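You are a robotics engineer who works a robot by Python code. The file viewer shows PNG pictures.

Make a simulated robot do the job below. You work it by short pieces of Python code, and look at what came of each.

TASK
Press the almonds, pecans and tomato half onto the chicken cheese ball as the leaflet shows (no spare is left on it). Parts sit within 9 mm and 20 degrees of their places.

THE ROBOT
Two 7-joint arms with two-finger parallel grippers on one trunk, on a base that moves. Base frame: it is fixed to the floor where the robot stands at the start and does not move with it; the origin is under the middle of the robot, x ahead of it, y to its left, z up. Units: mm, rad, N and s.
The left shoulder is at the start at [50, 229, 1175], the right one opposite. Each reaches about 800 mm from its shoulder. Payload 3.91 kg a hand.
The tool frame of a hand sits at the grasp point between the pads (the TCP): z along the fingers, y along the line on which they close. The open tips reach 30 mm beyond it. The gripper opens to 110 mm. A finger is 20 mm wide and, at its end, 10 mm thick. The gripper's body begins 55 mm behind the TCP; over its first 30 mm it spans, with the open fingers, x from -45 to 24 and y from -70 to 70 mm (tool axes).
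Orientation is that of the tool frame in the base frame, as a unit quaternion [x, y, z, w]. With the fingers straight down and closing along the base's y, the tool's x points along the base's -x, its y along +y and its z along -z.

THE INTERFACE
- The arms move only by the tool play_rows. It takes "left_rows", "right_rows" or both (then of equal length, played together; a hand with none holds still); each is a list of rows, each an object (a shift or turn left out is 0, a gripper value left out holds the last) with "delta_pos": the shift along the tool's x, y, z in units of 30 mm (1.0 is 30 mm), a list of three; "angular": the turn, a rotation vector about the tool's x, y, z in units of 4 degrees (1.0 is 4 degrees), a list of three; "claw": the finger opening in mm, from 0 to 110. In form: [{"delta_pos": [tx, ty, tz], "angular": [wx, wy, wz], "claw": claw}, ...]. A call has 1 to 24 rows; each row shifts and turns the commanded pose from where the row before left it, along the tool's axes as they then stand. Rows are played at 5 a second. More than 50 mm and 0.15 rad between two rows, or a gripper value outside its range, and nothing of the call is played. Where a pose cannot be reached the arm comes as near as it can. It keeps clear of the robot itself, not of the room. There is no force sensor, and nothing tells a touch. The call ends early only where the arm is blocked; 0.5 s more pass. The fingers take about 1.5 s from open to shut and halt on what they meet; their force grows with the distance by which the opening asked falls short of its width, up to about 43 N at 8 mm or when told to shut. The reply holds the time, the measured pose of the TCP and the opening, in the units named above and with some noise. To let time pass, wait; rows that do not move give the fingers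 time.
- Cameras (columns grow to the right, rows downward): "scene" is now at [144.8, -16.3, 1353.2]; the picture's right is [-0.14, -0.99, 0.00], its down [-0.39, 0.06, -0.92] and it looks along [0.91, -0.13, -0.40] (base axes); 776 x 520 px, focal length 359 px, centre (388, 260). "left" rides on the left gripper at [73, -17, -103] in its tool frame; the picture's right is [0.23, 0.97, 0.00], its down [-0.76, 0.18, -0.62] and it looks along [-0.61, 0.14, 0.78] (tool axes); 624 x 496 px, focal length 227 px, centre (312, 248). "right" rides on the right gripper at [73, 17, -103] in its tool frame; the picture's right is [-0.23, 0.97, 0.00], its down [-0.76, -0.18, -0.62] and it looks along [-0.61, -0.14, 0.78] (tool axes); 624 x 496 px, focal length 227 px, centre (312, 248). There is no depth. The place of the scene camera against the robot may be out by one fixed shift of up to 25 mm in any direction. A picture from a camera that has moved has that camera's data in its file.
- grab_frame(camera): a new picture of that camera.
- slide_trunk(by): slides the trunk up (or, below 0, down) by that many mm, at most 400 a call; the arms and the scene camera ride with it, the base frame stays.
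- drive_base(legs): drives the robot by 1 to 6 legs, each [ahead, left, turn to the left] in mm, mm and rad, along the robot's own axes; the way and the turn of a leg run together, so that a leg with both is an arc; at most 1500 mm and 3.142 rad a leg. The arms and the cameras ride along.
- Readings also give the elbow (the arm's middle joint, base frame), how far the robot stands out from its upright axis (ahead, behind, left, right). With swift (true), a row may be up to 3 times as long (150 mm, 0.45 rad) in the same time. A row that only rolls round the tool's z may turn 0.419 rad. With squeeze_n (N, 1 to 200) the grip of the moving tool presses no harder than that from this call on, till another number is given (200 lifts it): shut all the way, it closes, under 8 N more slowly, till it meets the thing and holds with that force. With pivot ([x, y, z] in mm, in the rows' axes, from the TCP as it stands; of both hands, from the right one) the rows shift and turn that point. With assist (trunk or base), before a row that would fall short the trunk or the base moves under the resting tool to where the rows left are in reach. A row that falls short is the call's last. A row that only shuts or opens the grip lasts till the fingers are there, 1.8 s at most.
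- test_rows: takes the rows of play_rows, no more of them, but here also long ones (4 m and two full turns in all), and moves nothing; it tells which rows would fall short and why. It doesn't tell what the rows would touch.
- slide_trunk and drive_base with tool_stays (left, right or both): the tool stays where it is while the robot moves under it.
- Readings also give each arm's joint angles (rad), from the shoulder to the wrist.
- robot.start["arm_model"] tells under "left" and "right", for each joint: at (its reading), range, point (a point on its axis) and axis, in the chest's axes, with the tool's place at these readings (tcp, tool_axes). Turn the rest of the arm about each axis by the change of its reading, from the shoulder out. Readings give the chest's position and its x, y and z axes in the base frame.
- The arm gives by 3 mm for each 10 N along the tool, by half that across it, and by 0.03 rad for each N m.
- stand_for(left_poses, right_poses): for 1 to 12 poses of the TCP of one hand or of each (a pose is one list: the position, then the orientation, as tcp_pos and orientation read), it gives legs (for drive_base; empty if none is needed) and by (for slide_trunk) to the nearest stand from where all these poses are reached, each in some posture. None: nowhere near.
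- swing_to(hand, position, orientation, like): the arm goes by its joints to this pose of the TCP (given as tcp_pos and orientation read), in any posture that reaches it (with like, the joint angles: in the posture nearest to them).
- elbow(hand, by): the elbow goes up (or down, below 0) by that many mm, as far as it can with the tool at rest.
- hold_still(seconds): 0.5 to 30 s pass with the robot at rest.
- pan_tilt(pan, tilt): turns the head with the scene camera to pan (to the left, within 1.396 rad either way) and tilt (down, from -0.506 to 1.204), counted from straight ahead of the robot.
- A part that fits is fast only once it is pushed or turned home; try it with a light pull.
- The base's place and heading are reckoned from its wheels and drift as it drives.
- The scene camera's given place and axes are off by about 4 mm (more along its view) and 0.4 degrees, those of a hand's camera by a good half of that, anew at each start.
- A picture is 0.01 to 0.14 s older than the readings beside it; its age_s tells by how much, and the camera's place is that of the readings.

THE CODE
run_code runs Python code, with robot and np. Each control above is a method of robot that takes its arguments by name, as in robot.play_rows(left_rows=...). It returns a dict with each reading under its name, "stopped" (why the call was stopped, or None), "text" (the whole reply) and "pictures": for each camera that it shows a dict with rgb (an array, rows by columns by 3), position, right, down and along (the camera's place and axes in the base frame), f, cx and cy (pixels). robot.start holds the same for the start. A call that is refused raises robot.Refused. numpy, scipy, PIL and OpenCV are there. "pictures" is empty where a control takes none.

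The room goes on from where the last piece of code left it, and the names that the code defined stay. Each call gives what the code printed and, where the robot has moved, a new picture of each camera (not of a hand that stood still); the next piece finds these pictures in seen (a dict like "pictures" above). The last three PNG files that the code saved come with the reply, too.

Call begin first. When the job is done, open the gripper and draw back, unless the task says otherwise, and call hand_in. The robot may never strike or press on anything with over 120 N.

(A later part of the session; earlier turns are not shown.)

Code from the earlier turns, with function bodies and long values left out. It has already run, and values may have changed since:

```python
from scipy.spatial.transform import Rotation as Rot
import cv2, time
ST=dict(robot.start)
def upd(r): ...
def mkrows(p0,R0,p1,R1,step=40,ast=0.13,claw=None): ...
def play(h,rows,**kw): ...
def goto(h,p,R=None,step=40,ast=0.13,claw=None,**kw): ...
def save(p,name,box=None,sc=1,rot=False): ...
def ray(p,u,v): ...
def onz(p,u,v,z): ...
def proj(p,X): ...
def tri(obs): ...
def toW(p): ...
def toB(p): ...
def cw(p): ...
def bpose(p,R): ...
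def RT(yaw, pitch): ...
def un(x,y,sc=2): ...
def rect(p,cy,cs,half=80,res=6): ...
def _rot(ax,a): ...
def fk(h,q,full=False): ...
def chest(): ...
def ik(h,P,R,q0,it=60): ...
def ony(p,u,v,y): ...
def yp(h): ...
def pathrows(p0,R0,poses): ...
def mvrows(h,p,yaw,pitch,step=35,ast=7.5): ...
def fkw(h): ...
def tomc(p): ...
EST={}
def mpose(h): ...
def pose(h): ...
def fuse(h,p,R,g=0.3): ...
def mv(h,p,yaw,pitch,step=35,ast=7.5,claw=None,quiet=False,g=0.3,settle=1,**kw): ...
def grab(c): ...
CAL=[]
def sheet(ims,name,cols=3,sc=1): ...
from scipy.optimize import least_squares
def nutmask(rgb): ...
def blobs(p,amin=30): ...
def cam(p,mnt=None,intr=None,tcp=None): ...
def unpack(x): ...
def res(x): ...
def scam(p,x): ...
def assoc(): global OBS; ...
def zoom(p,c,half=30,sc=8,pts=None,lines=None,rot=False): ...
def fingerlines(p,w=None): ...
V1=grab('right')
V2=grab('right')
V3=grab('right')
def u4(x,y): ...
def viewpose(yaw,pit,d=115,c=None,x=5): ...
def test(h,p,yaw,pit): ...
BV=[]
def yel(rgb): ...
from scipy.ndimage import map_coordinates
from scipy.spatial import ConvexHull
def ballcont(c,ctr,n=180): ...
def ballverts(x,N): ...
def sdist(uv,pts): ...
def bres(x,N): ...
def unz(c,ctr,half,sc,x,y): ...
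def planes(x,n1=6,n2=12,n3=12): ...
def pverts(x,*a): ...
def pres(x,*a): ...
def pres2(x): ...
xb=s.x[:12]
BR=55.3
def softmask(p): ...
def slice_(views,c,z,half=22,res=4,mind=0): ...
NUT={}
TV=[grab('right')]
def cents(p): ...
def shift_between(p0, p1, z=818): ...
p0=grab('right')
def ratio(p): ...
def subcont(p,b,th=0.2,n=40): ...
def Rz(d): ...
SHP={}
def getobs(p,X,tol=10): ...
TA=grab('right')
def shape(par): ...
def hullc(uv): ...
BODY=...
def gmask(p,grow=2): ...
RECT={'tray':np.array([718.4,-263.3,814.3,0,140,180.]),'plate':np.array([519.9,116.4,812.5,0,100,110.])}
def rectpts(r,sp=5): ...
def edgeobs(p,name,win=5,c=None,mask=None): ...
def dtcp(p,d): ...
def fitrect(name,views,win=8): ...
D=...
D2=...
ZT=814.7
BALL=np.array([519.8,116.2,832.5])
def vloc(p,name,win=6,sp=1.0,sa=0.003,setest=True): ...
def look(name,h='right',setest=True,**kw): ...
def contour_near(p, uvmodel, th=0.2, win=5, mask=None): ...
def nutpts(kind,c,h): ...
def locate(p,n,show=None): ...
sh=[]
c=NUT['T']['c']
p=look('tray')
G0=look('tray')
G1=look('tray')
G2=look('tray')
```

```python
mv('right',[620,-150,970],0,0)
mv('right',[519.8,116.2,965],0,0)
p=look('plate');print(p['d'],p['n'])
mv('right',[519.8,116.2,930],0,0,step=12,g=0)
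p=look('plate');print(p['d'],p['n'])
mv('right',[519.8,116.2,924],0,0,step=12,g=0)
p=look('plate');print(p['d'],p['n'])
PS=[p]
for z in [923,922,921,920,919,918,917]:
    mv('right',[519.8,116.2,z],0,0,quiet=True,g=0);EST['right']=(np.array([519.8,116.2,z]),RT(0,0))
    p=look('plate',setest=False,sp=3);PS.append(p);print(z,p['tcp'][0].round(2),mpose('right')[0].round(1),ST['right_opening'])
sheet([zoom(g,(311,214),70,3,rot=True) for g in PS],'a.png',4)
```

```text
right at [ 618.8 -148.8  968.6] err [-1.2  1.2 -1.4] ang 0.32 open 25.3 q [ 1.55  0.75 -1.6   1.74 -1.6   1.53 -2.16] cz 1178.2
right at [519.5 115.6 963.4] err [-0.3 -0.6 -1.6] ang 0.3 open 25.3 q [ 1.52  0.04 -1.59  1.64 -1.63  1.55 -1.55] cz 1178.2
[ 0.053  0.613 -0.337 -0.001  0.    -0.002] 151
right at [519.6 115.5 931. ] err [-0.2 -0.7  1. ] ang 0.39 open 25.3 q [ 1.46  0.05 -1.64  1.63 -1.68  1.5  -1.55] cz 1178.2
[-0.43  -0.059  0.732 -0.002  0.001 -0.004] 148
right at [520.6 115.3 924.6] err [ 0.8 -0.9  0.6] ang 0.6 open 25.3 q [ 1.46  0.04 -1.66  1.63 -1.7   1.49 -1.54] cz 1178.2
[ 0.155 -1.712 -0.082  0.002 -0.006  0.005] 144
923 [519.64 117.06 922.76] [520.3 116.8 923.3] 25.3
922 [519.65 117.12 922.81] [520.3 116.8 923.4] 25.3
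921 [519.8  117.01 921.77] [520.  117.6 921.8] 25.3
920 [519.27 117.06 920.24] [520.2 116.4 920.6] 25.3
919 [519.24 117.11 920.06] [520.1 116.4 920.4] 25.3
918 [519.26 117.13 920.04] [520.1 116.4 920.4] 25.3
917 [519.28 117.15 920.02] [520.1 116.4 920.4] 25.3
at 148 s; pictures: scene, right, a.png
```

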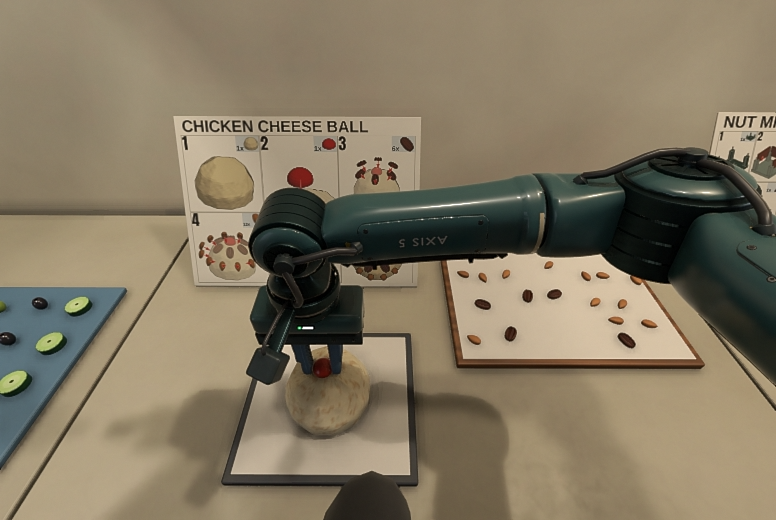

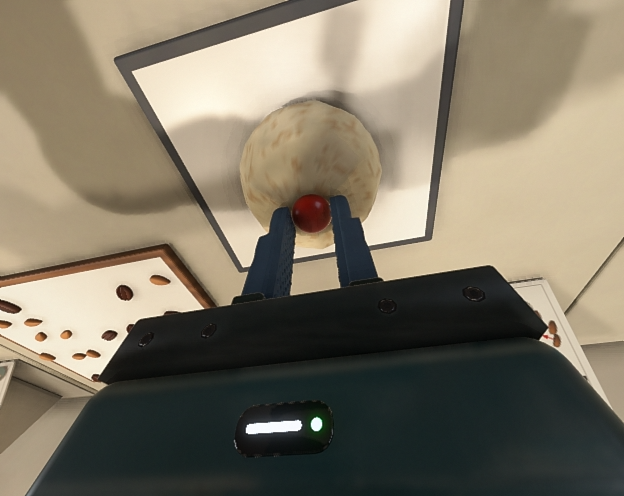

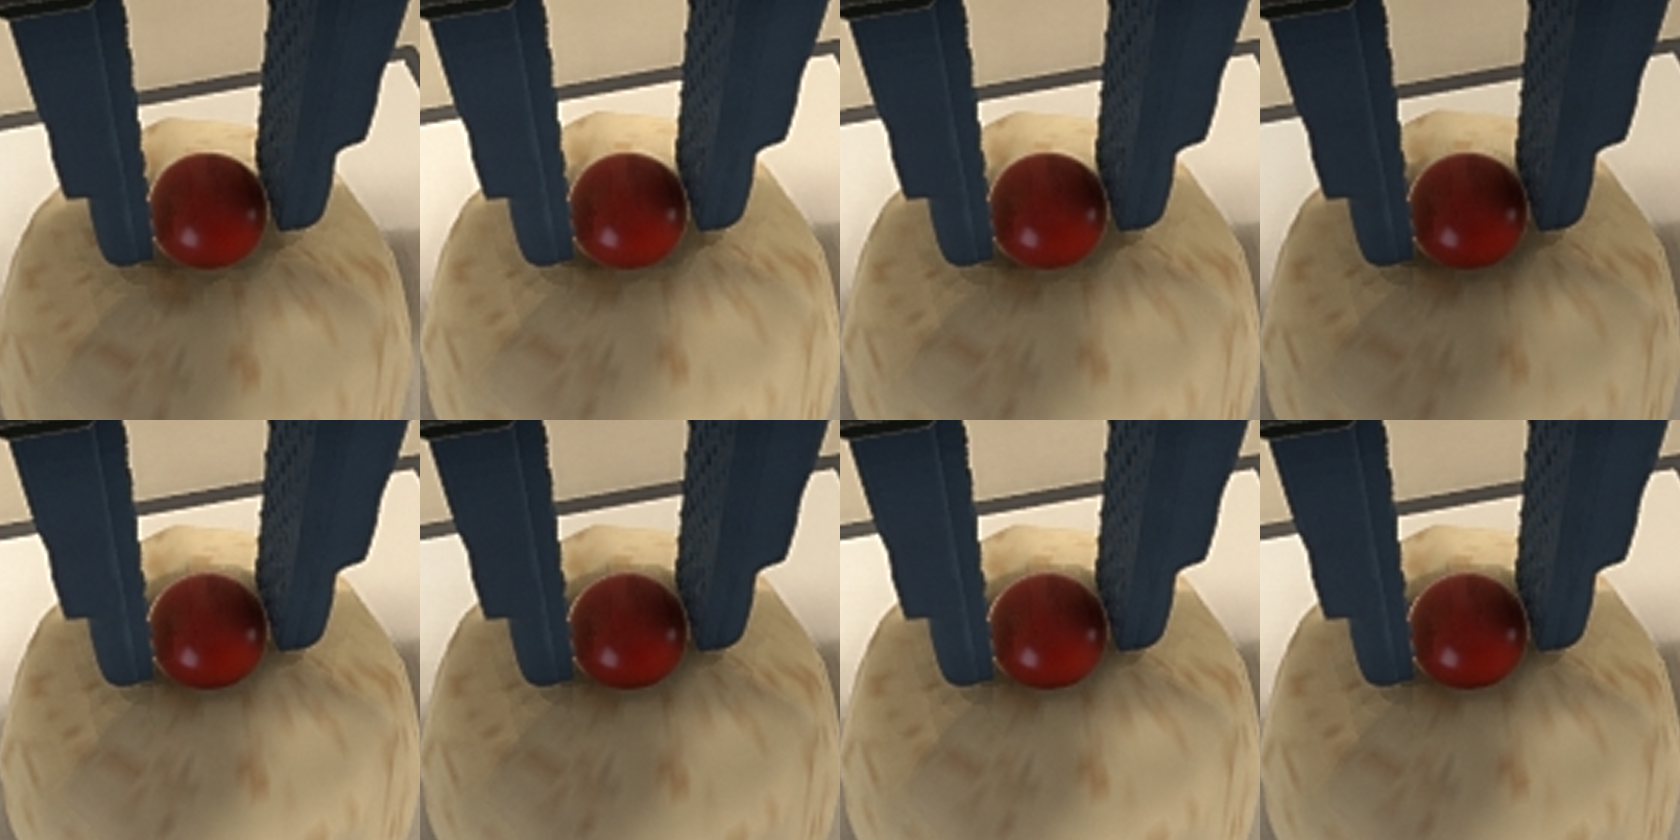

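```python
upd(robot.hold_still(seconds=1.0))
PS=[]
for z in [917,919,920,920.7,921.4,922]:
    mv('right',[519.8,116.2,z],0,0,quiet=True,g=0);EST['right']=(np.array([519.8,116.2,z]),RT(0,0))
    p=look('plate',setest=False,sp=3);PS.append(p);print(z,p['tcp'][0].round(2),mpose('right')[0].round(1),ST['right_opening'],hullc(contour_near(p,proj(cam(p),shape(SHP['T'])+p['tcp'][0]-[0,0,31.7]))).round(2))
```

```text
917 [519.28 117.16 920.01] [520.1 116.4 920.4] 25.3 [311.31 212.12]
919 [519.26 117.06 920.06] [520.2 116.5 920.4] 25.3 [311.24 212.72]
920 [519.24 117.06 920.08] [520.2 116.5 920.4] 25.3 [311.38 212.3 ]
920.7 [519.19 117.16 921.01] [519.4 117.  921.6] 25.3 [311.2  212.47]
921.4 [519.24 117.16 922.24] [519.8 117.3 922.4] 25.3 [311.08 212.34]
922 [519.28 117.13 922.21] [519.8 117.3 922.4] 25.3 [311.21 212.31]
at 152 s; pictures: scene
```

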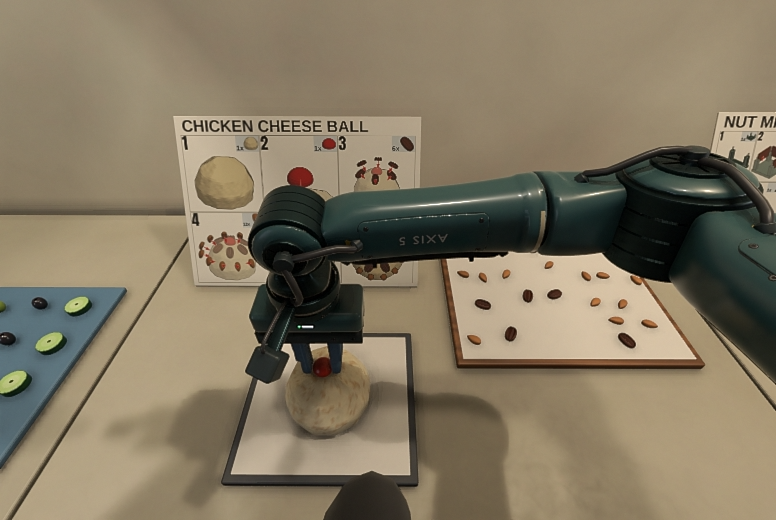

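```python
def ballfit(p,full=True):
    c=cam(p);V=pverts(xb)+(BALL-[xb[0],xb[1],832.5]);uv=proj(c,V);H=ConvexHull(uv);poly=uv[np.r_[H.vertices,H.vertices[0]]]
    sl=np.r_[0,np.cumsum(np.linalg.norm(np.diff(poly,axis=0),axis=1))];t=np.linspace(0,sl[-1],160,endpoint=False)
    Pp=np.c_[np.interp(t,sl,poly[:,0]),np.interp(t,sl,poly[:,1])];T=np.roll(Pp,-2,0)-np.roll(Pp,2,0);N=np.c_[T[:,1],-T[:,0]];N/=np.linalg.norm(N,axis=1)[:,None];N*=np.sign(((Pp-Pp.mean(0))*N).sum(1))[:,None]
    Y=yel(p['rgb']);m=gmask(p,5)|cv2.dilate((ratio(p)>0.22).astype(np.uint8),np.ones((9,9),np.uint8));ts=np.arange(-10,10,0.25);out=[]
    for q,n in zip(Pp,N):
        if not(11<q[0]<612 and 11<q[1]<484) or m[int(q[1]),int(q[0])]: continue
        X=q+ts[:,None]*n;v=map_coordinates(Y,[X[:,1],X[:,0]],order=1,mode='nearest');g=v[:-12]-v[12:];k=g[4:-4].argmax()+4
        vi=v[k-4:k].mean();vo=v[k+12:k+16].mean()
        if vi-vo<0.06 or vo>0.15 or vo<0.06: continue
        th=(min(vi,0.27)+vo)/2;kk=k+np.argmax(v[k:]<th);out.append(q+n*(ts[kk]-0.25*(th-v[kk])/(v[kk-1]-v[kk]+1e-9)))
    u=np.array(out)
    if len(u)<15: return np.full(3,np.nan),len(u)
    s=least_squares(lambda d:np.r_[sdist(proj(c,V+d),u),d[2]*(0.3 if full else 30)],np.zeros(3),loss='soft_l1',f_scale=0.5);return s.x,len(u)
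for p in PS: print(ballfit(p))
sheet([zoom(g,(311,180),90,4,rot=True) for g in (PS[0],PS[-1])],'a.png',2)
```

```text
(array([ 0.013,  0.142, -0.345]), 54)
(array([-0.11 ,  0.169, -0.139]), 60)
(array([-0.061,  0.211, -0.209]), 56)
(array([ 0.052,  0.098, -0.283]), 58)
(array([ 0.074,  0.114, -0.334]), 56)
(array([-0.019,  0.233, -0.202]), 56)
at 152 s; pictures: a.png
```

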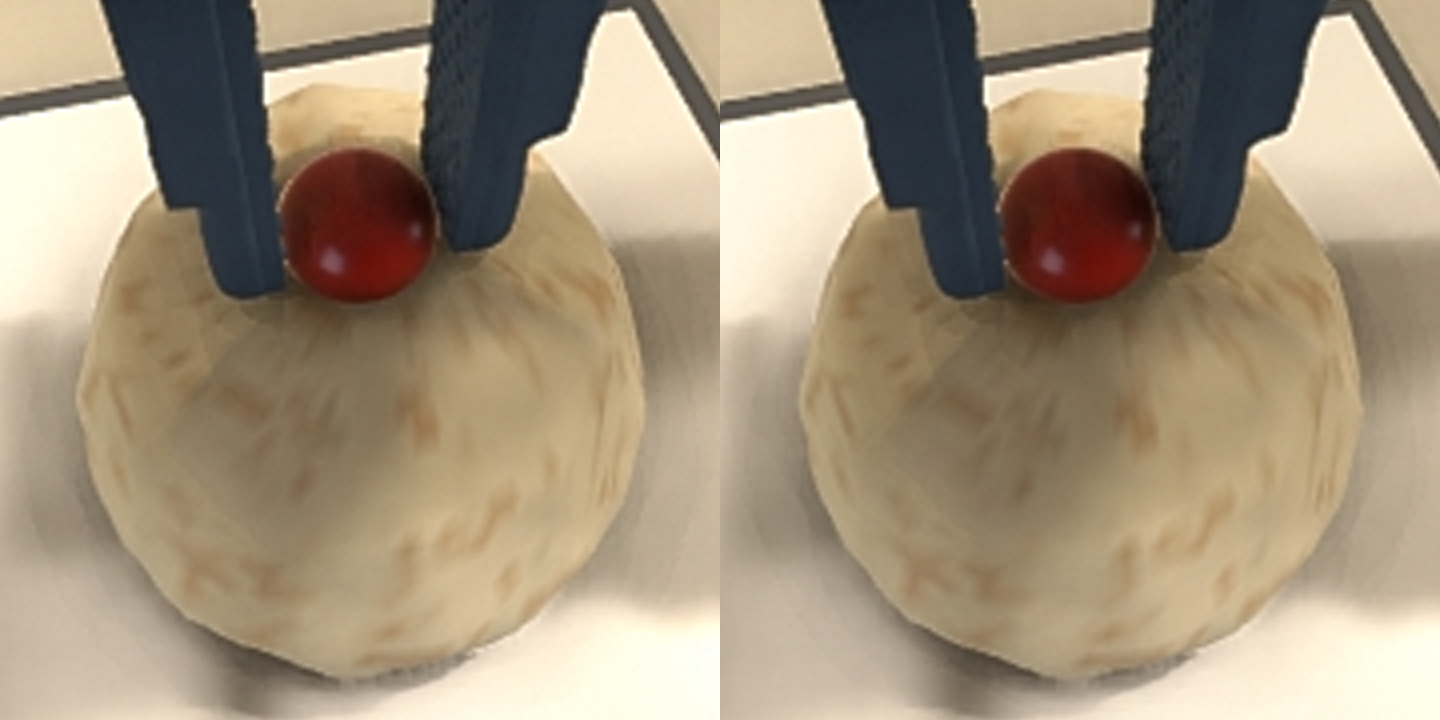

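```python
def cmd(p,yaw,pit,**kw):
    mv('right',p,yaw,pit,quiet=True,g=0,**kw);EST['right']=(np.array(p,float),RT(yaw,pit))
def tompos(p):
    c=cam(p);x=np.array([519.5,117.]);S=shape(SHP['T'])
    for win in(7,4):
        u=contour_near(p,proj(c,S+[x[0],x[1],888.2]),win=win)
        x=least_squares(lambda x:sdist(proj(c,S+[x[0],x[1],888.2]),u),x,loss='soft_l1',f_scale=0.5).x
    return x
for z in [920,918.5,917]: cmd([519.8,115.6,z],0,0)
upd(robot.hold_still(seconds=1.5));p=look('plate',setest=False,sp=3);print(p['tcp'][0],tompos(p))
cmd([519.8,115.6,919.3],0,0)
play('right',[{'claw':40}]);p1=look('plate',setest=False,sp=3);print('open',ST['right_opening'],p1['tcp'][0],tompos(p1))
cmd([519.8,118.8,920.5],0,0);p2=look('plate',setest=False,sp=3);print('shift',p2['tcp'][0],tompos(p2))
play('right',[{'claw':0}],squeeze_n=1);print(ST['right_opening'])
upd(robot.hold_still(seconds=1.5));p3=look('plate',setest=False,sp=3);print('closed',ST['right_opening'],p3['tcp'][0],tompos(p3))
sheet([zoom(g,(311,214),50,4,rot=True) for g in (p,p1,p2,p3)],'a.png',4)
```

```text
[519.336 117.104 920.017] [519.522 116.672]
open 40.2 [519.305 117.083 918.948] [519.465 116.754]
shift [519.412 120.041 921.011] [519.312 117.085]
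25.3
closed 25.3 [518.818 120.1   920.806] [519.525 119.921]
at 161 s; pictures: scene, right, a.png
```

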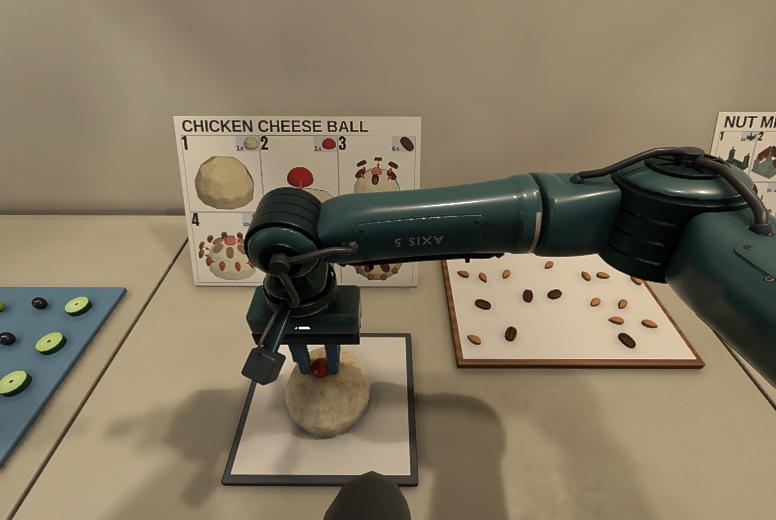

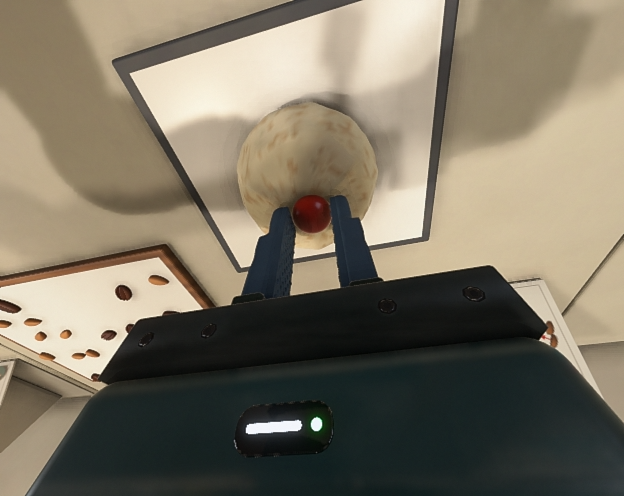

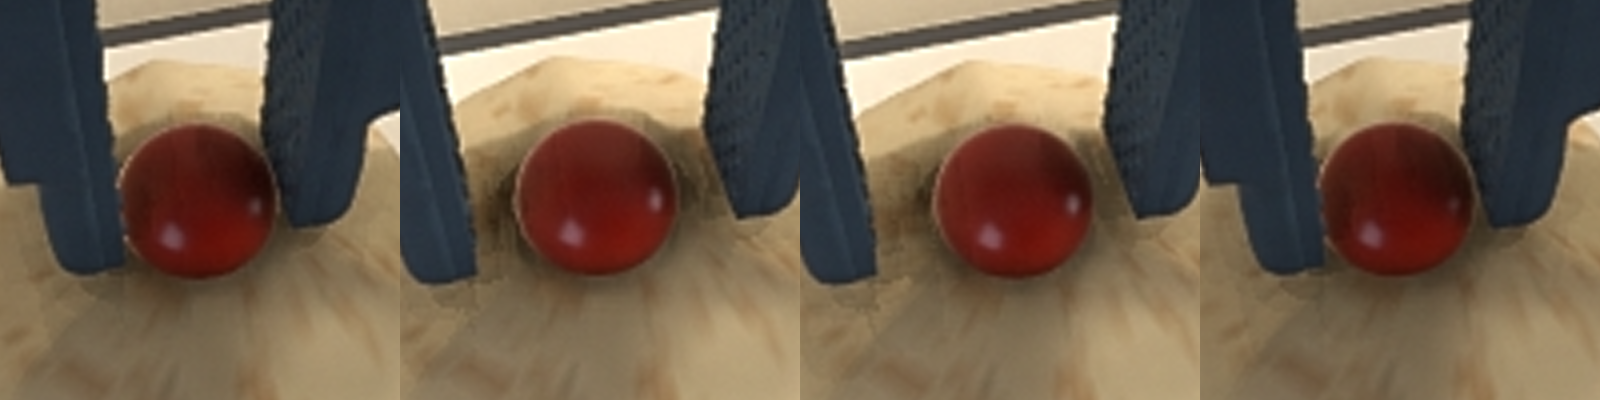

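```python
cmd([519.8,118.8,919.6],0,0)
play('right',[{'claw':0}],squeeze_n=20);print(ST['right_opening'])
cmd([519.8,118.8,924],0,0);cmd([520.0,115.2,924],0,0)
p=look('plate',sp=2);print(p['tcp'][0])
cmd([519.8,116.2,922],0,0)
PS=[]
for z in [921,920,918.5,917,915.5,914,913]:
    cmd([519.8,116.2,z],0,0)
    p=look('plate',setest=False,sp=5,win=9);PS.append(p);print(z,p['tcp'][0].round(2),mpose('right')[0].round(1),ST['right_opening'],tompos(p).round(2),ST['stopped'])
upd(robot.hold_still(seconds=2));p=look('plate',setest=False,sp=5,win=9);PS.append(p);print(p['tcp'][0].round(2),tompos(p))
sheet([zoom(g,(311,214),50,4,rot=True) for g in PS],'a.png',4)
```

```text
24.6
[519.219 115.982 924.197]
921 [519.37 115.36 920.7 ] [519.6 116.3 921.8] 24.6 [520.18 115.04] None
920 [519.99 116.08 920.52] [519.9 116.4 919.5] 24.6 [520.7  115.81] None
918.5 [519.99 116.18 920.66] [519.8 116.3 919.7] 24.6 [520.73 115.84] None
917 [519.99 116.19 920.66] [519.8 116.3 919.6] 24.6 [520.71 115.94] None
right at [519.7 116.4 919.6] err [-0.1  0.2  4.1] ang 0.13 open 24.6 q [ 1.45  0.04 -1.66  1.62 -1.7   1.49 -1.55] cz 1175.6
915.5 [520.01 116.21 920.64] [519.7 116.4 919.6] 24.6 [520.73 115.83] None
right at [519.7 116.4 919.6] err [-0.1  0.2  5.6] ang 0.13 open 24.6 q [ 1.45  0.04 -1.66  1.62 -1.7   1.49 -1.55] cz 1175.5
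914 [520.04 116.2  920.62] [519.7 116.4 919.6] 24.6 [520.76 115.92] None
right at [519.7 116.4 919.6] err [-0.1  0.2  6.6] ang 0.13 open 24.6 q [ 1.45  0.04 -1.66  1.62 -1.7   1.49 -1.55] cz 1175.5
913 [520.05 116.21 920.61] [519.7 116.4 919.6] 24.6 [520.84 115.91] None
[520.04 116.22 920.61] [520.764 115.98 ]
at 170 s; pictures: scene, right, a.png
```

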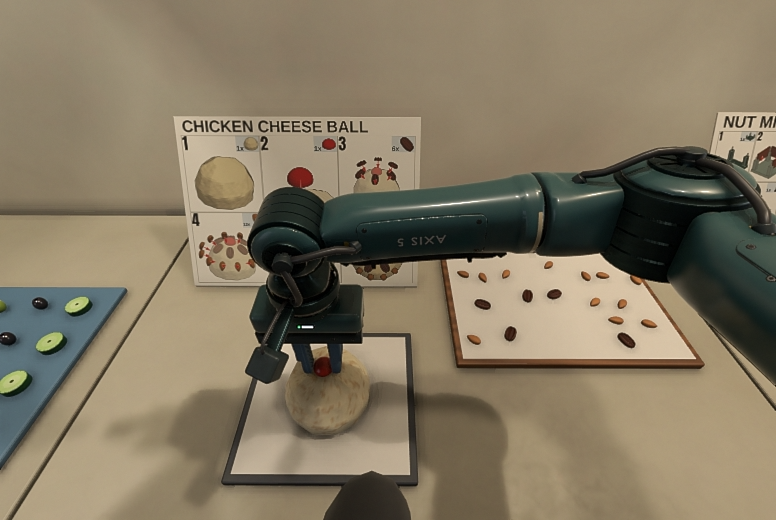

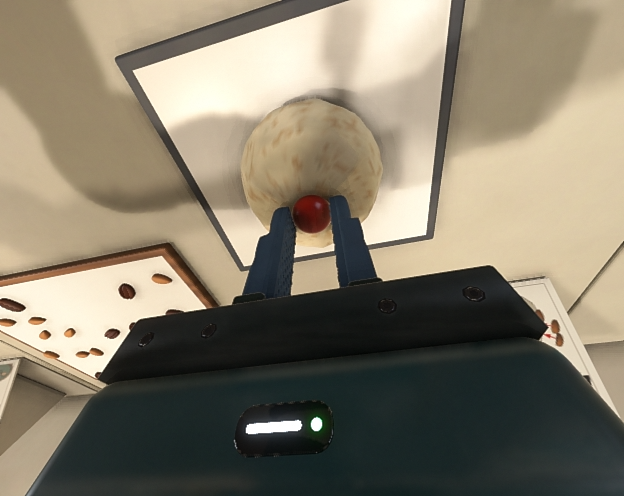

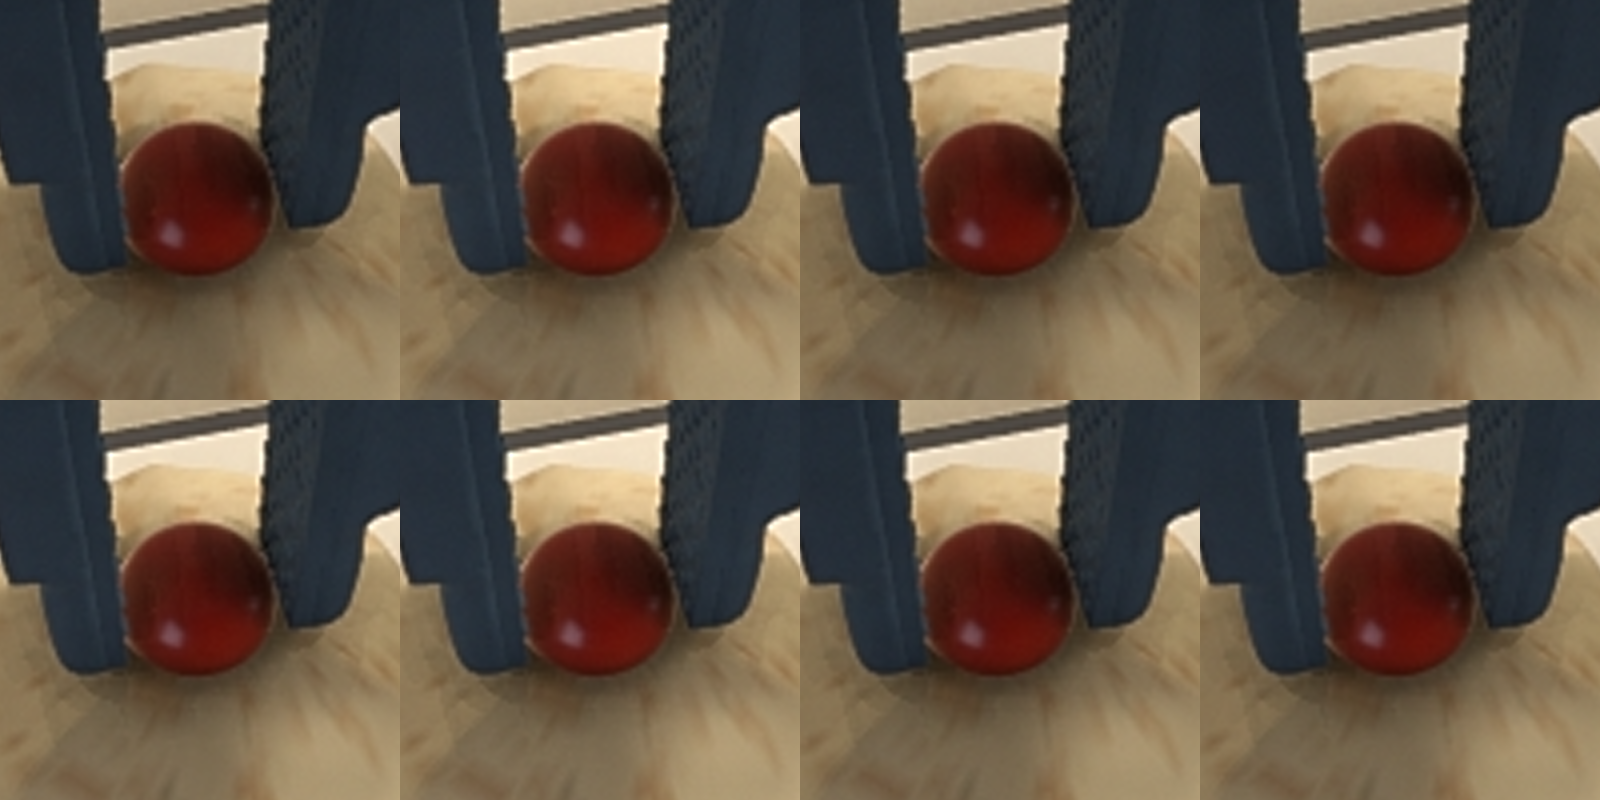

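```python
for z in [917,919,920,920.5,921,921.5,922,922.5]:
    cmd([519.8,116.2,z],0,0)
    p=look('plate',setest=False,sp=3);print(z,p['tcp'][0].round(2),mpose('right')[0].round(1),ST['right_opening'],tompos(p).round(2),ballfit(p)[0].round(1))
    if p['tcp'][0][2]>921.2: break
```

```text
917 [520.06 116.2  920.63] [519.8 116.5 919.6] 24.6 [520.68 116.07] [-0.   0.1 -0. ]
919 [520.04 116.19 920.66] [519.8 116.5 919.7] 24.6 [520.8  115.86] [ 0.1  0.  -0.1]
920 [520.04 116.22 920.66] [519.8 116.5 919.7] 24.6 [520.87 115.78] [ 0.   0.1 -0.1]
920.5 [520.02 116.22 920.64] [519.8 116.5 919.7] 24.6 [520.72 115.82] [ 0.1  0.1 -0.2]
921 [520.02 116.13 920.74] [519.9 116.4 919.7] 24.6 [520.84 115.62] [ 0.1  0.1 -0.2]
921.5 [519.93 116.22 921.86] [519.4 116.7 923.3] 24.6 [521.27 115.69] [-0.   0.1 -0.1]
at 173 s; pictures: scene
```

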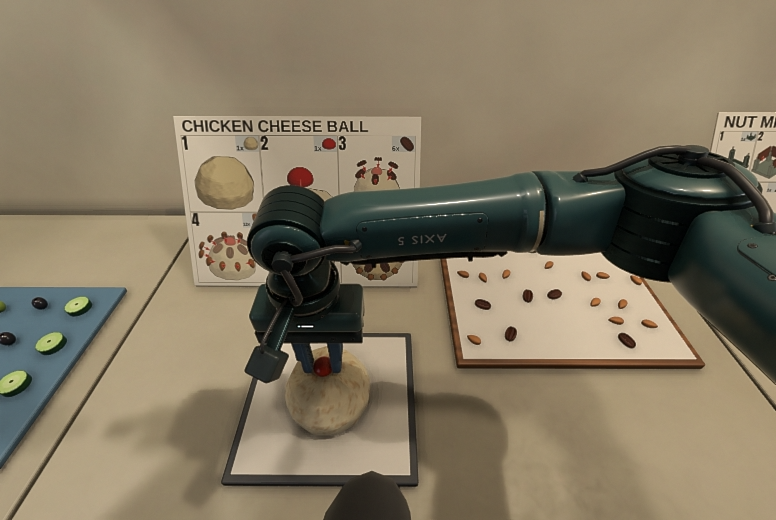

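```python
cmd([519.2,116.3,921.5],0,0)
for z in [920,918,915.5]: cmd([519.2,116.3,z],0,0)
upd(robot.hold_still(seconds=2))
cmd([519.2,116.3,919.3],0,0);p=look('plate',setest=False,sp=3);print(p['tcp'][0],tompos(p))
play('right',[{'claw':40}]);p1=look('plate',setest=False,sp=3);print('open',ST['right_opening'],p1['tcp'][0],tompos(p1))
cmd([519.2,116.3,935],0,0,step=8);mv('right',[519.8,116.2,975],0,0,claw=60)
p2=look('plate');print(tompos(p2),ballfit(p2))
sheet([zoom(g,(311,190),70,4,rot=True) for g in (p,p1,p2)],'a.png',3)
```

```text
right at [520.1 116.2 921.6] err [ 0.9 -0.1  6.1] ang 0.13 open 24.6 q [ 1.45  0.04 -1.66  1.62 -1.7   1.49 -1.55] cz 1177.3
[519.512 116.072 920.679] [520.365 115.651]
open 39.7 [519.44  116.002 919.646] [520.152 116.117]
right at [521.  116.7 976.1] err [1.2 0.5 1.1] ang 0.23 open 59.7 q [ 1.54  0.04 -1.57  1.64 -1.61  1.57 -1.54] cz 1177.1
[520.23  116.066] (array([ 0.033,  0.194, -0.09 ]), 113)
at 180 s; pictures: scene, right, a.png
```

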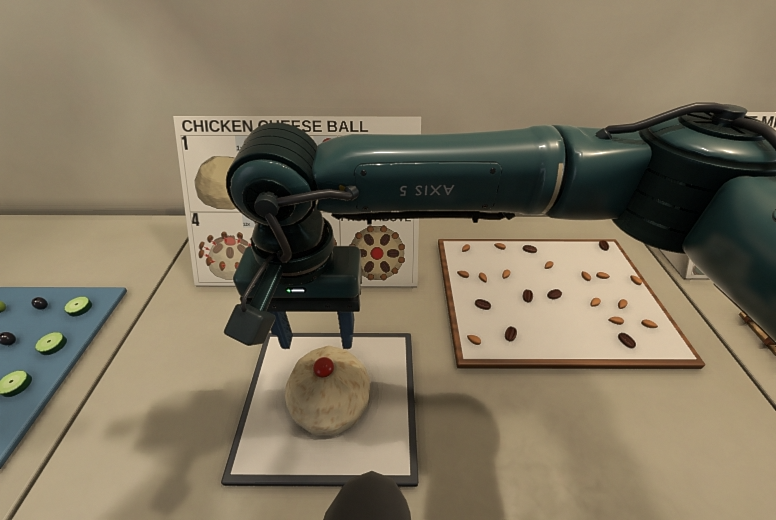

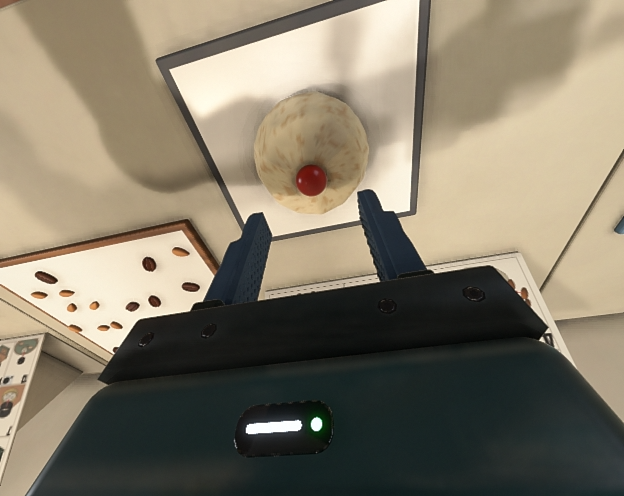

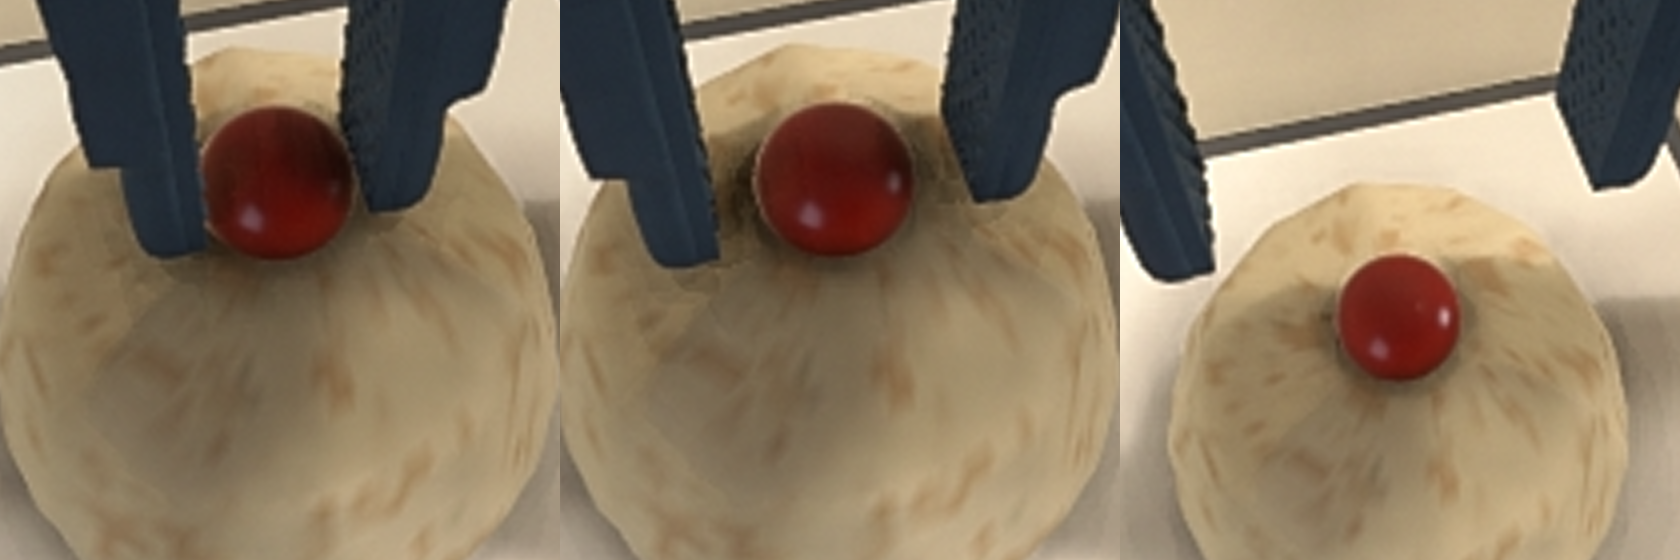

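```python
ZC=814.2   # tray surface as the fingertips feel it
WID={'A':12.5,'P':18.0}; WX={'A':-2.6,'P':0.0}
def graspTCP(n,yaw,al,hc,off=None,c=None):
    # tool leans by -al; the pads' lowest corner is hc above the tray, next to the nut's widest section
    k=n[0];R=RT(yaw,-al);a=np.array([np.cos(np.radians(yaw+180)),np.sin(np.radians(yaw+180)),0]);hd=np.radians(NUT[n]['h'])
    c=NUT[n]['c'] if c is None else c
    w=np.array([*(c+WX[k]*np.array([np.cos(hd),np.sin(hd)])),ZC+hc])
    if al==0: return w-R@np.array([0,0,30.])
    if off is None: off=np.interp(abs(al),[10,15,25,40],[6,4.5,2.5,1.2])
    s=np.sign(al)
    return w-s*off*a-R@np.array([-10*s,0,30.])
HELD={}
def inhand(p,show=None,setit=True):
    k=HELD['n'][0];c=cam(p);P,R=p['tcp'];S=shape(SHP[k]);t0,R0=HELD['t'],HELD['R'];x=np.zeros(6)
    pts=lambda x:(S@(R0@Rot.from_rotvec(x[3:]).as_matrix()).T+t0+R0@x[:3])@R.T+P
    for win in(6,3):
        u=contour_near(p,proj(c,pts(x)),win=win,mask=gmask(p,0))
        if len(u)<8: print('  held nut not seen');return None
        s=least_squares(lambda x:np.r_[sdist(proj(c,pts(x)),u)/0.4,x[:3]/[3,0.5,0.25],x[3:]/[0.03,0.1,0.3]],x,loss='soft_l1',x_scale=[1,1,1,.1,.1,.1]);x=s.x
    print('  in hand: shift',x[:3].round(1),'turn',np.degrees(x[3:]).round(1),'pts',len(u),'open',p['open'])
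    if show is not None:
        uv=proj(c,pts(x));H=ConvexHull(uv);show.append(zoom(p,uv.mean(0),40,5,lines=[uv[np.r_[H.vertices,H.vertices[0]]]],rot=True))
    if setit: HELD['t']=t0+R0@np.array([x[0],x[1],0]);HELD['dyaw']=np.degrees(x[5])
    return x
def pick(n,yaw0,al,hc=1.4,sq=15,show=None,gap=12):
    # yaw0: rough unwrapped yaw wanted; the nut's heading (pecan: either end) ends up on the camera's side
    k=n[0];per=180 if (k=='P' or al==0) else 360
    def yw(): y=NUT[n]['h']+180; return y+per*np.round((yaw0-y)/per)
    up=np.array([0,0,1.])
    mv('right',graspTCP(n,yw(),al,hc)+45*up,yw(),-al,claw=50,quiet=True,squeeze_n=sq);p=look('tray');locate(p,n,show)
    mv('right',graspTCP(n,yw(),al,hc)+14*up,yw(),-al,step=16,quiet=True,g=0);p=look('tray');locate(p,n)
    y=yw();G=graspTCP(n,y,al,hc)
    cmd(G+12*up,y,-al,claw=WID[k]+gap);play('right',[{'claw':WID[k]+gap}]);cmd(G+3*up,y,-al,step=5);p=look('tray')
    for it in range(4):
        cmd(G,y,-al,step=5);p=look('tray');e=p['tcp'][0]-G
        if abs(e[2])<0.45 and np.linalg.norm(e[:2])<1.0: break
    print('  at grasp err',e.round(2),'tries',it+1,'q',np.round(ST['right_joint angles'],2))
    play('right',[{'claw':0}],squeeze_n=sq);upd(robot.hold_still(seconds=0.5));p=look('tray')
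    P,R=p['tcp'];Rn=Rz(y+180);flip=abs(((NUT[n]['h']-y-180+180)%360)-180)>90
    if k=='A' and flip: Rn=Rz(y)
    t=R.T@(np.array([*NUT[n]['c'],ZT])-P);t[1]=0
    HELD.clear();HELD.update(n=n,t=t,R=R.T@Rn,al=al,yaw=y,hc=hc+(P-G)[2]);print('  gripped: open',ST['right_opening'],'corner height',HELD['hc'].round(2))
    inhand(p,show)
    cmd(G+6*up,y,-al,step=3);mv('right',G+45*up,y,-al,step=14,quiet=True);p=look('tray');inhand(p,show)
    return p
sh=[]
mv('right',[560,0,980],-20,0,quiet=True);mv('right',[620,-166,930],-29,-15,quiet=True)
p=pick('P3',-29,15,show=sh);sheet(sh,'a.png',3,1.3)
```

```text
P3 at [ 622.8 -167.2  152. ] changed [ 0.6 -0.8] 3.8 pts 48 rms 0.17 | hand corr [-0.7 -0.5 -0.1] 72
  P3 at [ 622.5 -166.8  151.9] changed [-0.2  0.3] -0.1 pts 48 rms 0.24 | hand corr [ 0.1 -0.5  0.4] 81
  at grasp err [0.25 0.14 0.05] tries 1 q [ 1.27  0.69 -1.57  1.4  -1.52  1.44 -1.96]
  gripped: open 16.3 corner height 1.38
  in hand: shift [-0.3  0.3  0. ] turn [-0.3  7.1 -1. ] pts 30 open 16.3
  in hand: shift [ 0.4 -0.  -0. ] turn [ 0.6 -1.7 -1.4] pts 31 open 16.3
at 192 s; pictures: scene, right, a.png
```

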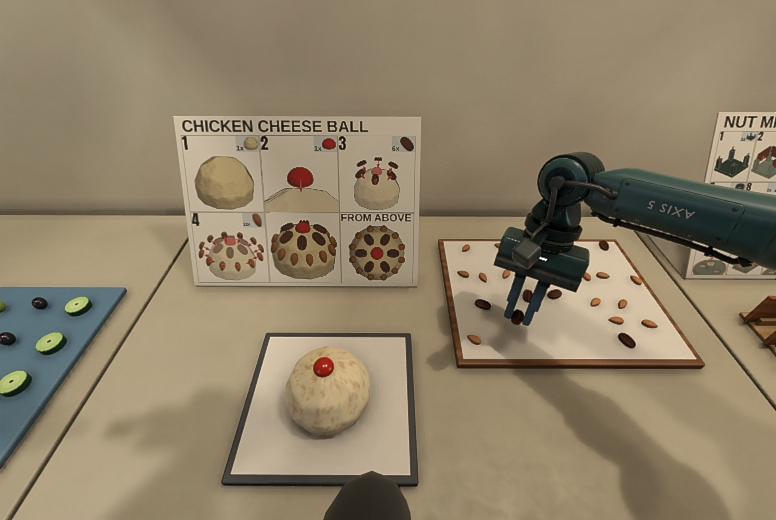

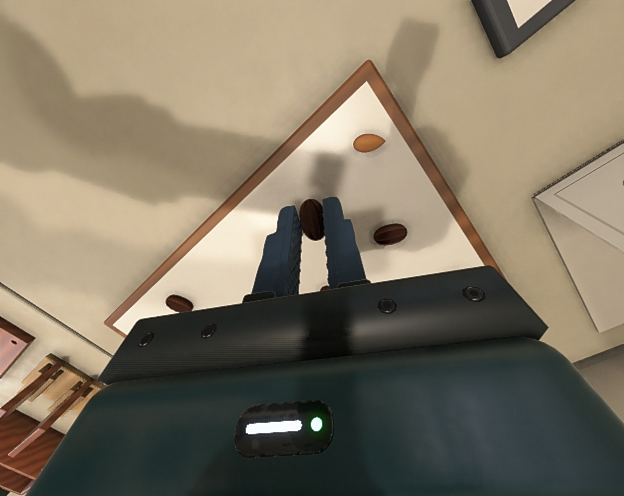

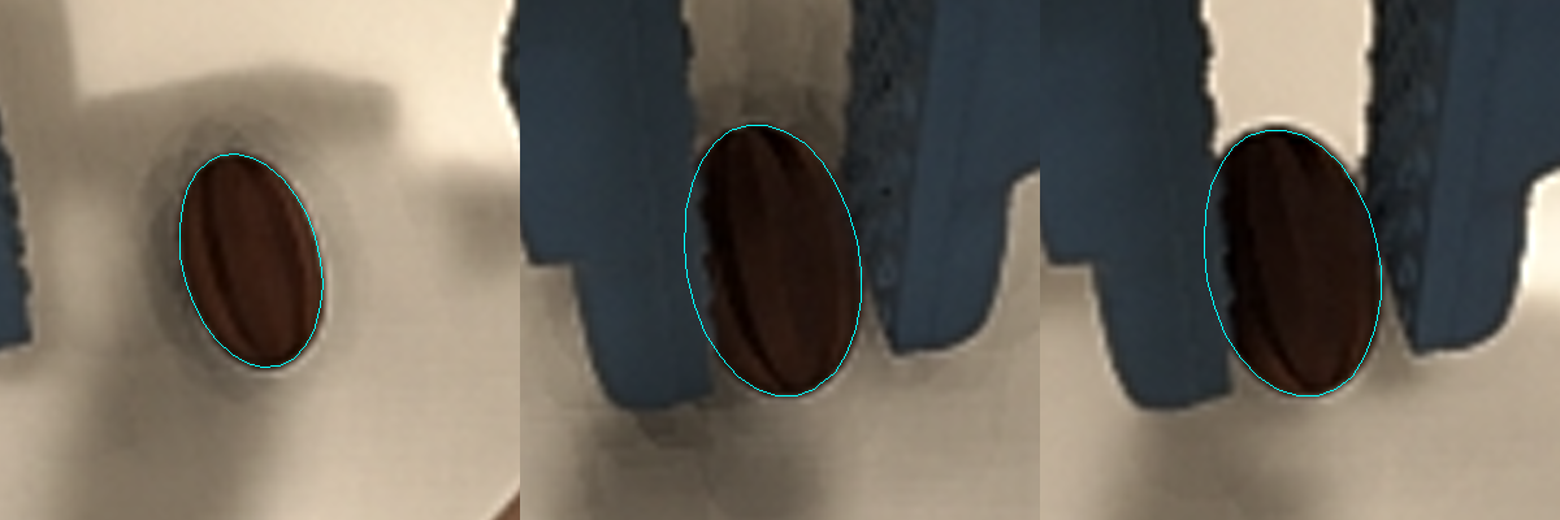

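```python
TH={'P':35.2,'A':67.5};PH0=-0.3
def seat(k,phi):
    t=np.radians(TH[k]);f=np.radians(phi+PH0);n=np.array([np.sin(t)*np.cos(f),np.sin(t)*np.sin(f),np.cos(t)]);a=np.array([np.cos(t)*np.cos(f),np.cos(t)*np.sin(f),-np.sin(t)])
    return BALL+BR*n,np.stack([a,np.cross(n,a),n],1)
PLACED={}
def onball(p,k,phi,show=None,x0=None,free=False):
    O,Rs=seat(k,phi);c=cam(p);S=shape(SHP[k]);x=np.zeros(3) if x0 is None else np.array(x0,float)
    pts=lambda x:(S@Rz(x[2]).T+[x[0],x[1],0.3])@Rs.T+O
    for win in(7,4,3):
        u=contour_near(p,proj(c,pts(x)),win=win,th=0.24 if k=='A' else 0.22)
        if len(u)<10: print('  NOT SEEN at',k,phi);return None
        s=least_squares(lambda x:np.r_[sdist(proj(c,pts(x)),u),x[2]*0.01],x,loss='soft_l1',f_scale=0.5,x_scale=[1,1,5]);x=s.x
    print('  seat',k,phi,'offset (down, side, deg)',x.round(1),'pts',len(u),'rms',s.fun.std().round(2))
    if show is not None:
        uv=proj(c,pts(x));H=ConvexHull(uv);show.append(zoom(p,uv.mean(0),50,4,lines=[uv[np.r_[H.vertices,H.vertices[0]]]],rot=True))
    return x
def placepose(phi,yaw0,ax=0):
    k=HELD['n'][0];O,Rs=seat(k,phi);yaw=phi+PH0-180;yaw+=360*np.round((yaw0-yaw)/360);pit=TH[k]-HELD['al'];R=RT(yaw,pit)
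    return O+ax*Rs[:,0]-R@HELD['t'],yaw,pit,Rs[:,2]
def approach(phi,yaw0,show=None,ax=0):
    G,yaw,pit,n=placepose(phi,yaw0,ax);R=RT(yaw,pit)
    mv('right',G+30*n-25*R[:,2],yaw,pit,quiet=True);p=look('plate');b,nb=ballfit(p);print('  ball',b.round(1),nb,'q',np.round(ST['right_joint angles'],2))
    mv('right',G+14*n,yaw,pit,step=12,quiet=True,g=0);p=look('plate')
    cmd(G+4*n,yaw,pit,step=5);p=look('plate');print('  4 mm off, err',(p['tcp'][0]-G-4*n).round(1),p['n'])
    if show is not None: show.append(zoom(p,(311,214),50,4,rot=True))
    return G,yaw,pit,n
def comp(f,R): z=R[:,2]; return 0.3*(f@z)*z+0.15*(f-(f@z)*z)
def press(G,yaw,pit,n,F=10,show=None,verbose=True):
    R=RT(yaw,pit);d=comp(-n,R);dn=-d@n   # mm per N
    log=[];Gc=G.copy()
    for s in [2,0.8]:
        cmd(G+s*n,yaw,pit);p=look('plate',setest=False,sp=2);log.append((s,(p['tcp'][0]-G)@n))
    for f in np.r_[0,np.arange(3,F+0.1,3)]:
        cmd(G+f*d,yaw,pit);p=look('plate',setest=False,sp=3);log.append((round(-f*dn,1),(p['tcp'][0]-G)@n))
    print('  cmd/true along normal:',' '.join('%.1f/%.2f'%l for l in log),'side',((p['tcp'][0]-G)-((p['tcp'][0]-G)@n)*n).round(1),'ball',ballfit(p)[0].round(1))
    if show is not None: show.append(zoom(p,(311,214),50,4,rot=True))
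    return p
sh=[]
mv('right',[590,-120,960],-30,0,quiet=True);mv('right',[500,80,975],-30,15,quiet=True)
PP=approach(150,-30,sh)
p=press(*PP,F=9,show=sh);inhand(p,sh,setit=False);sheet(sh,'a.png',3,1.3)
```

```text
ball [ 1.6 -0.7 -0.9] 35 q [ 1.56 -0.24 -1.69  1.71 -1.81  1.74 -0.66]
  4 mm off, err [-0.2  0.1 -0.2] 131
  cmd/true along normal: 2.0/2.21 0.8/0.94 -0.0/0.39 -0.9/0.37 -1.7/-0.02 -2.6/0.24 side [-0.4  0.  -0.2] ball [ 0.4 -0.4 -0.1]
  in hand: shift [-0.2 -0.1  0. ] turn [-0.6  9.2  0. ] pts 30 open 16.3
at 202 s; pictures: scene, right, a.png
```

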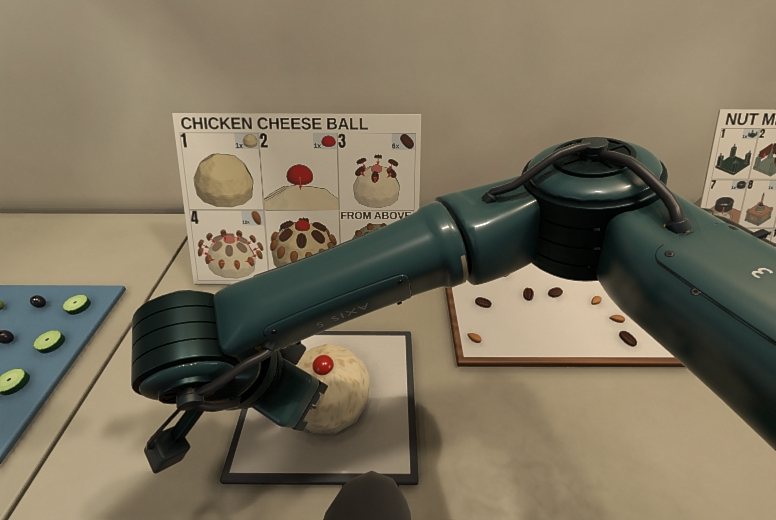

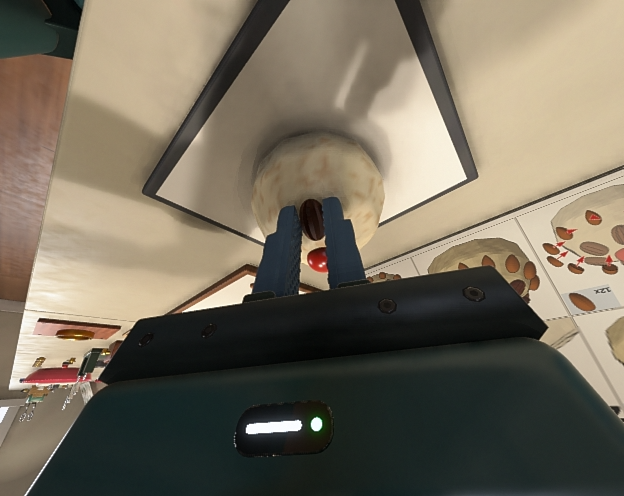

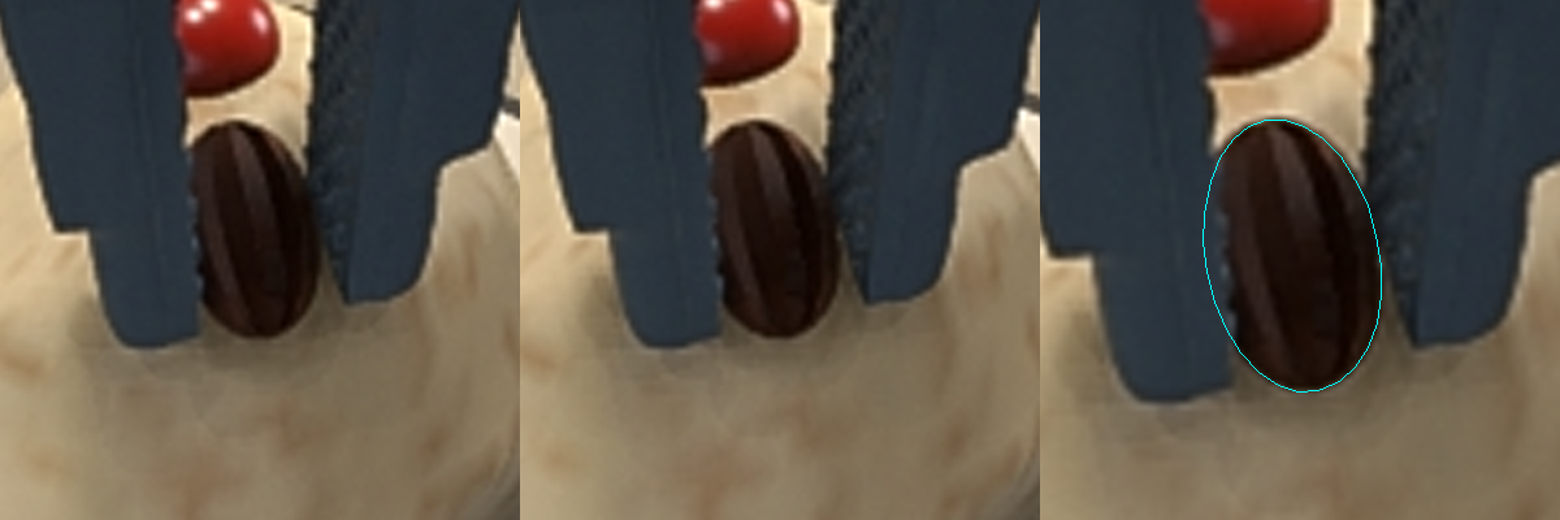

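```python
def release(G,yaw,pit,n,phi,show=None,ease=2,gap=8,hold=1.2):
    R=RT(yaw,pit);k=HELD['n'][0];d=comp(-n,R)
    upd(robot.hold_still(seconds=hold));cmd(G+ease*d,yaw,pit)
    w=ST['right_opening']+gap;play('right',[{'claw':w}]);upd(robot.hold_still(seconds=0.5));p=look('plate',sp=2,setest=False)
    if show is not None: show.append(zoom(p,(311,214),50,4,rot=True))
    u=n-R[:,2];u/=np.linalg.norm(u)
    cmd(G+12*u,yaw,pit,step=4);mv('right',G+30*n-25*R[:,2],yaw,pit,step=15,quiet=True);play('right',[{'claw':60}]);p=look('plate')
    x=onball(p,k,phi,show);print('  ball',ballfit(p)[0].round(1));PLACED[(k,phi)]=(HELD['n'],x);return p
sh=[];p=release(*PP,150,sh)
upd(robot.hold_still(seconds=3));p=look('plate');onball(p,'P',150,sh);sheet(sh,'a.png',3,1.3)
```

```text
NOT SEEN at P 150
  ball [ 2.1 -1.  -1. ]
  NOT SEEN at P 150
at 211 s; pictures: scene, right, a.png
```

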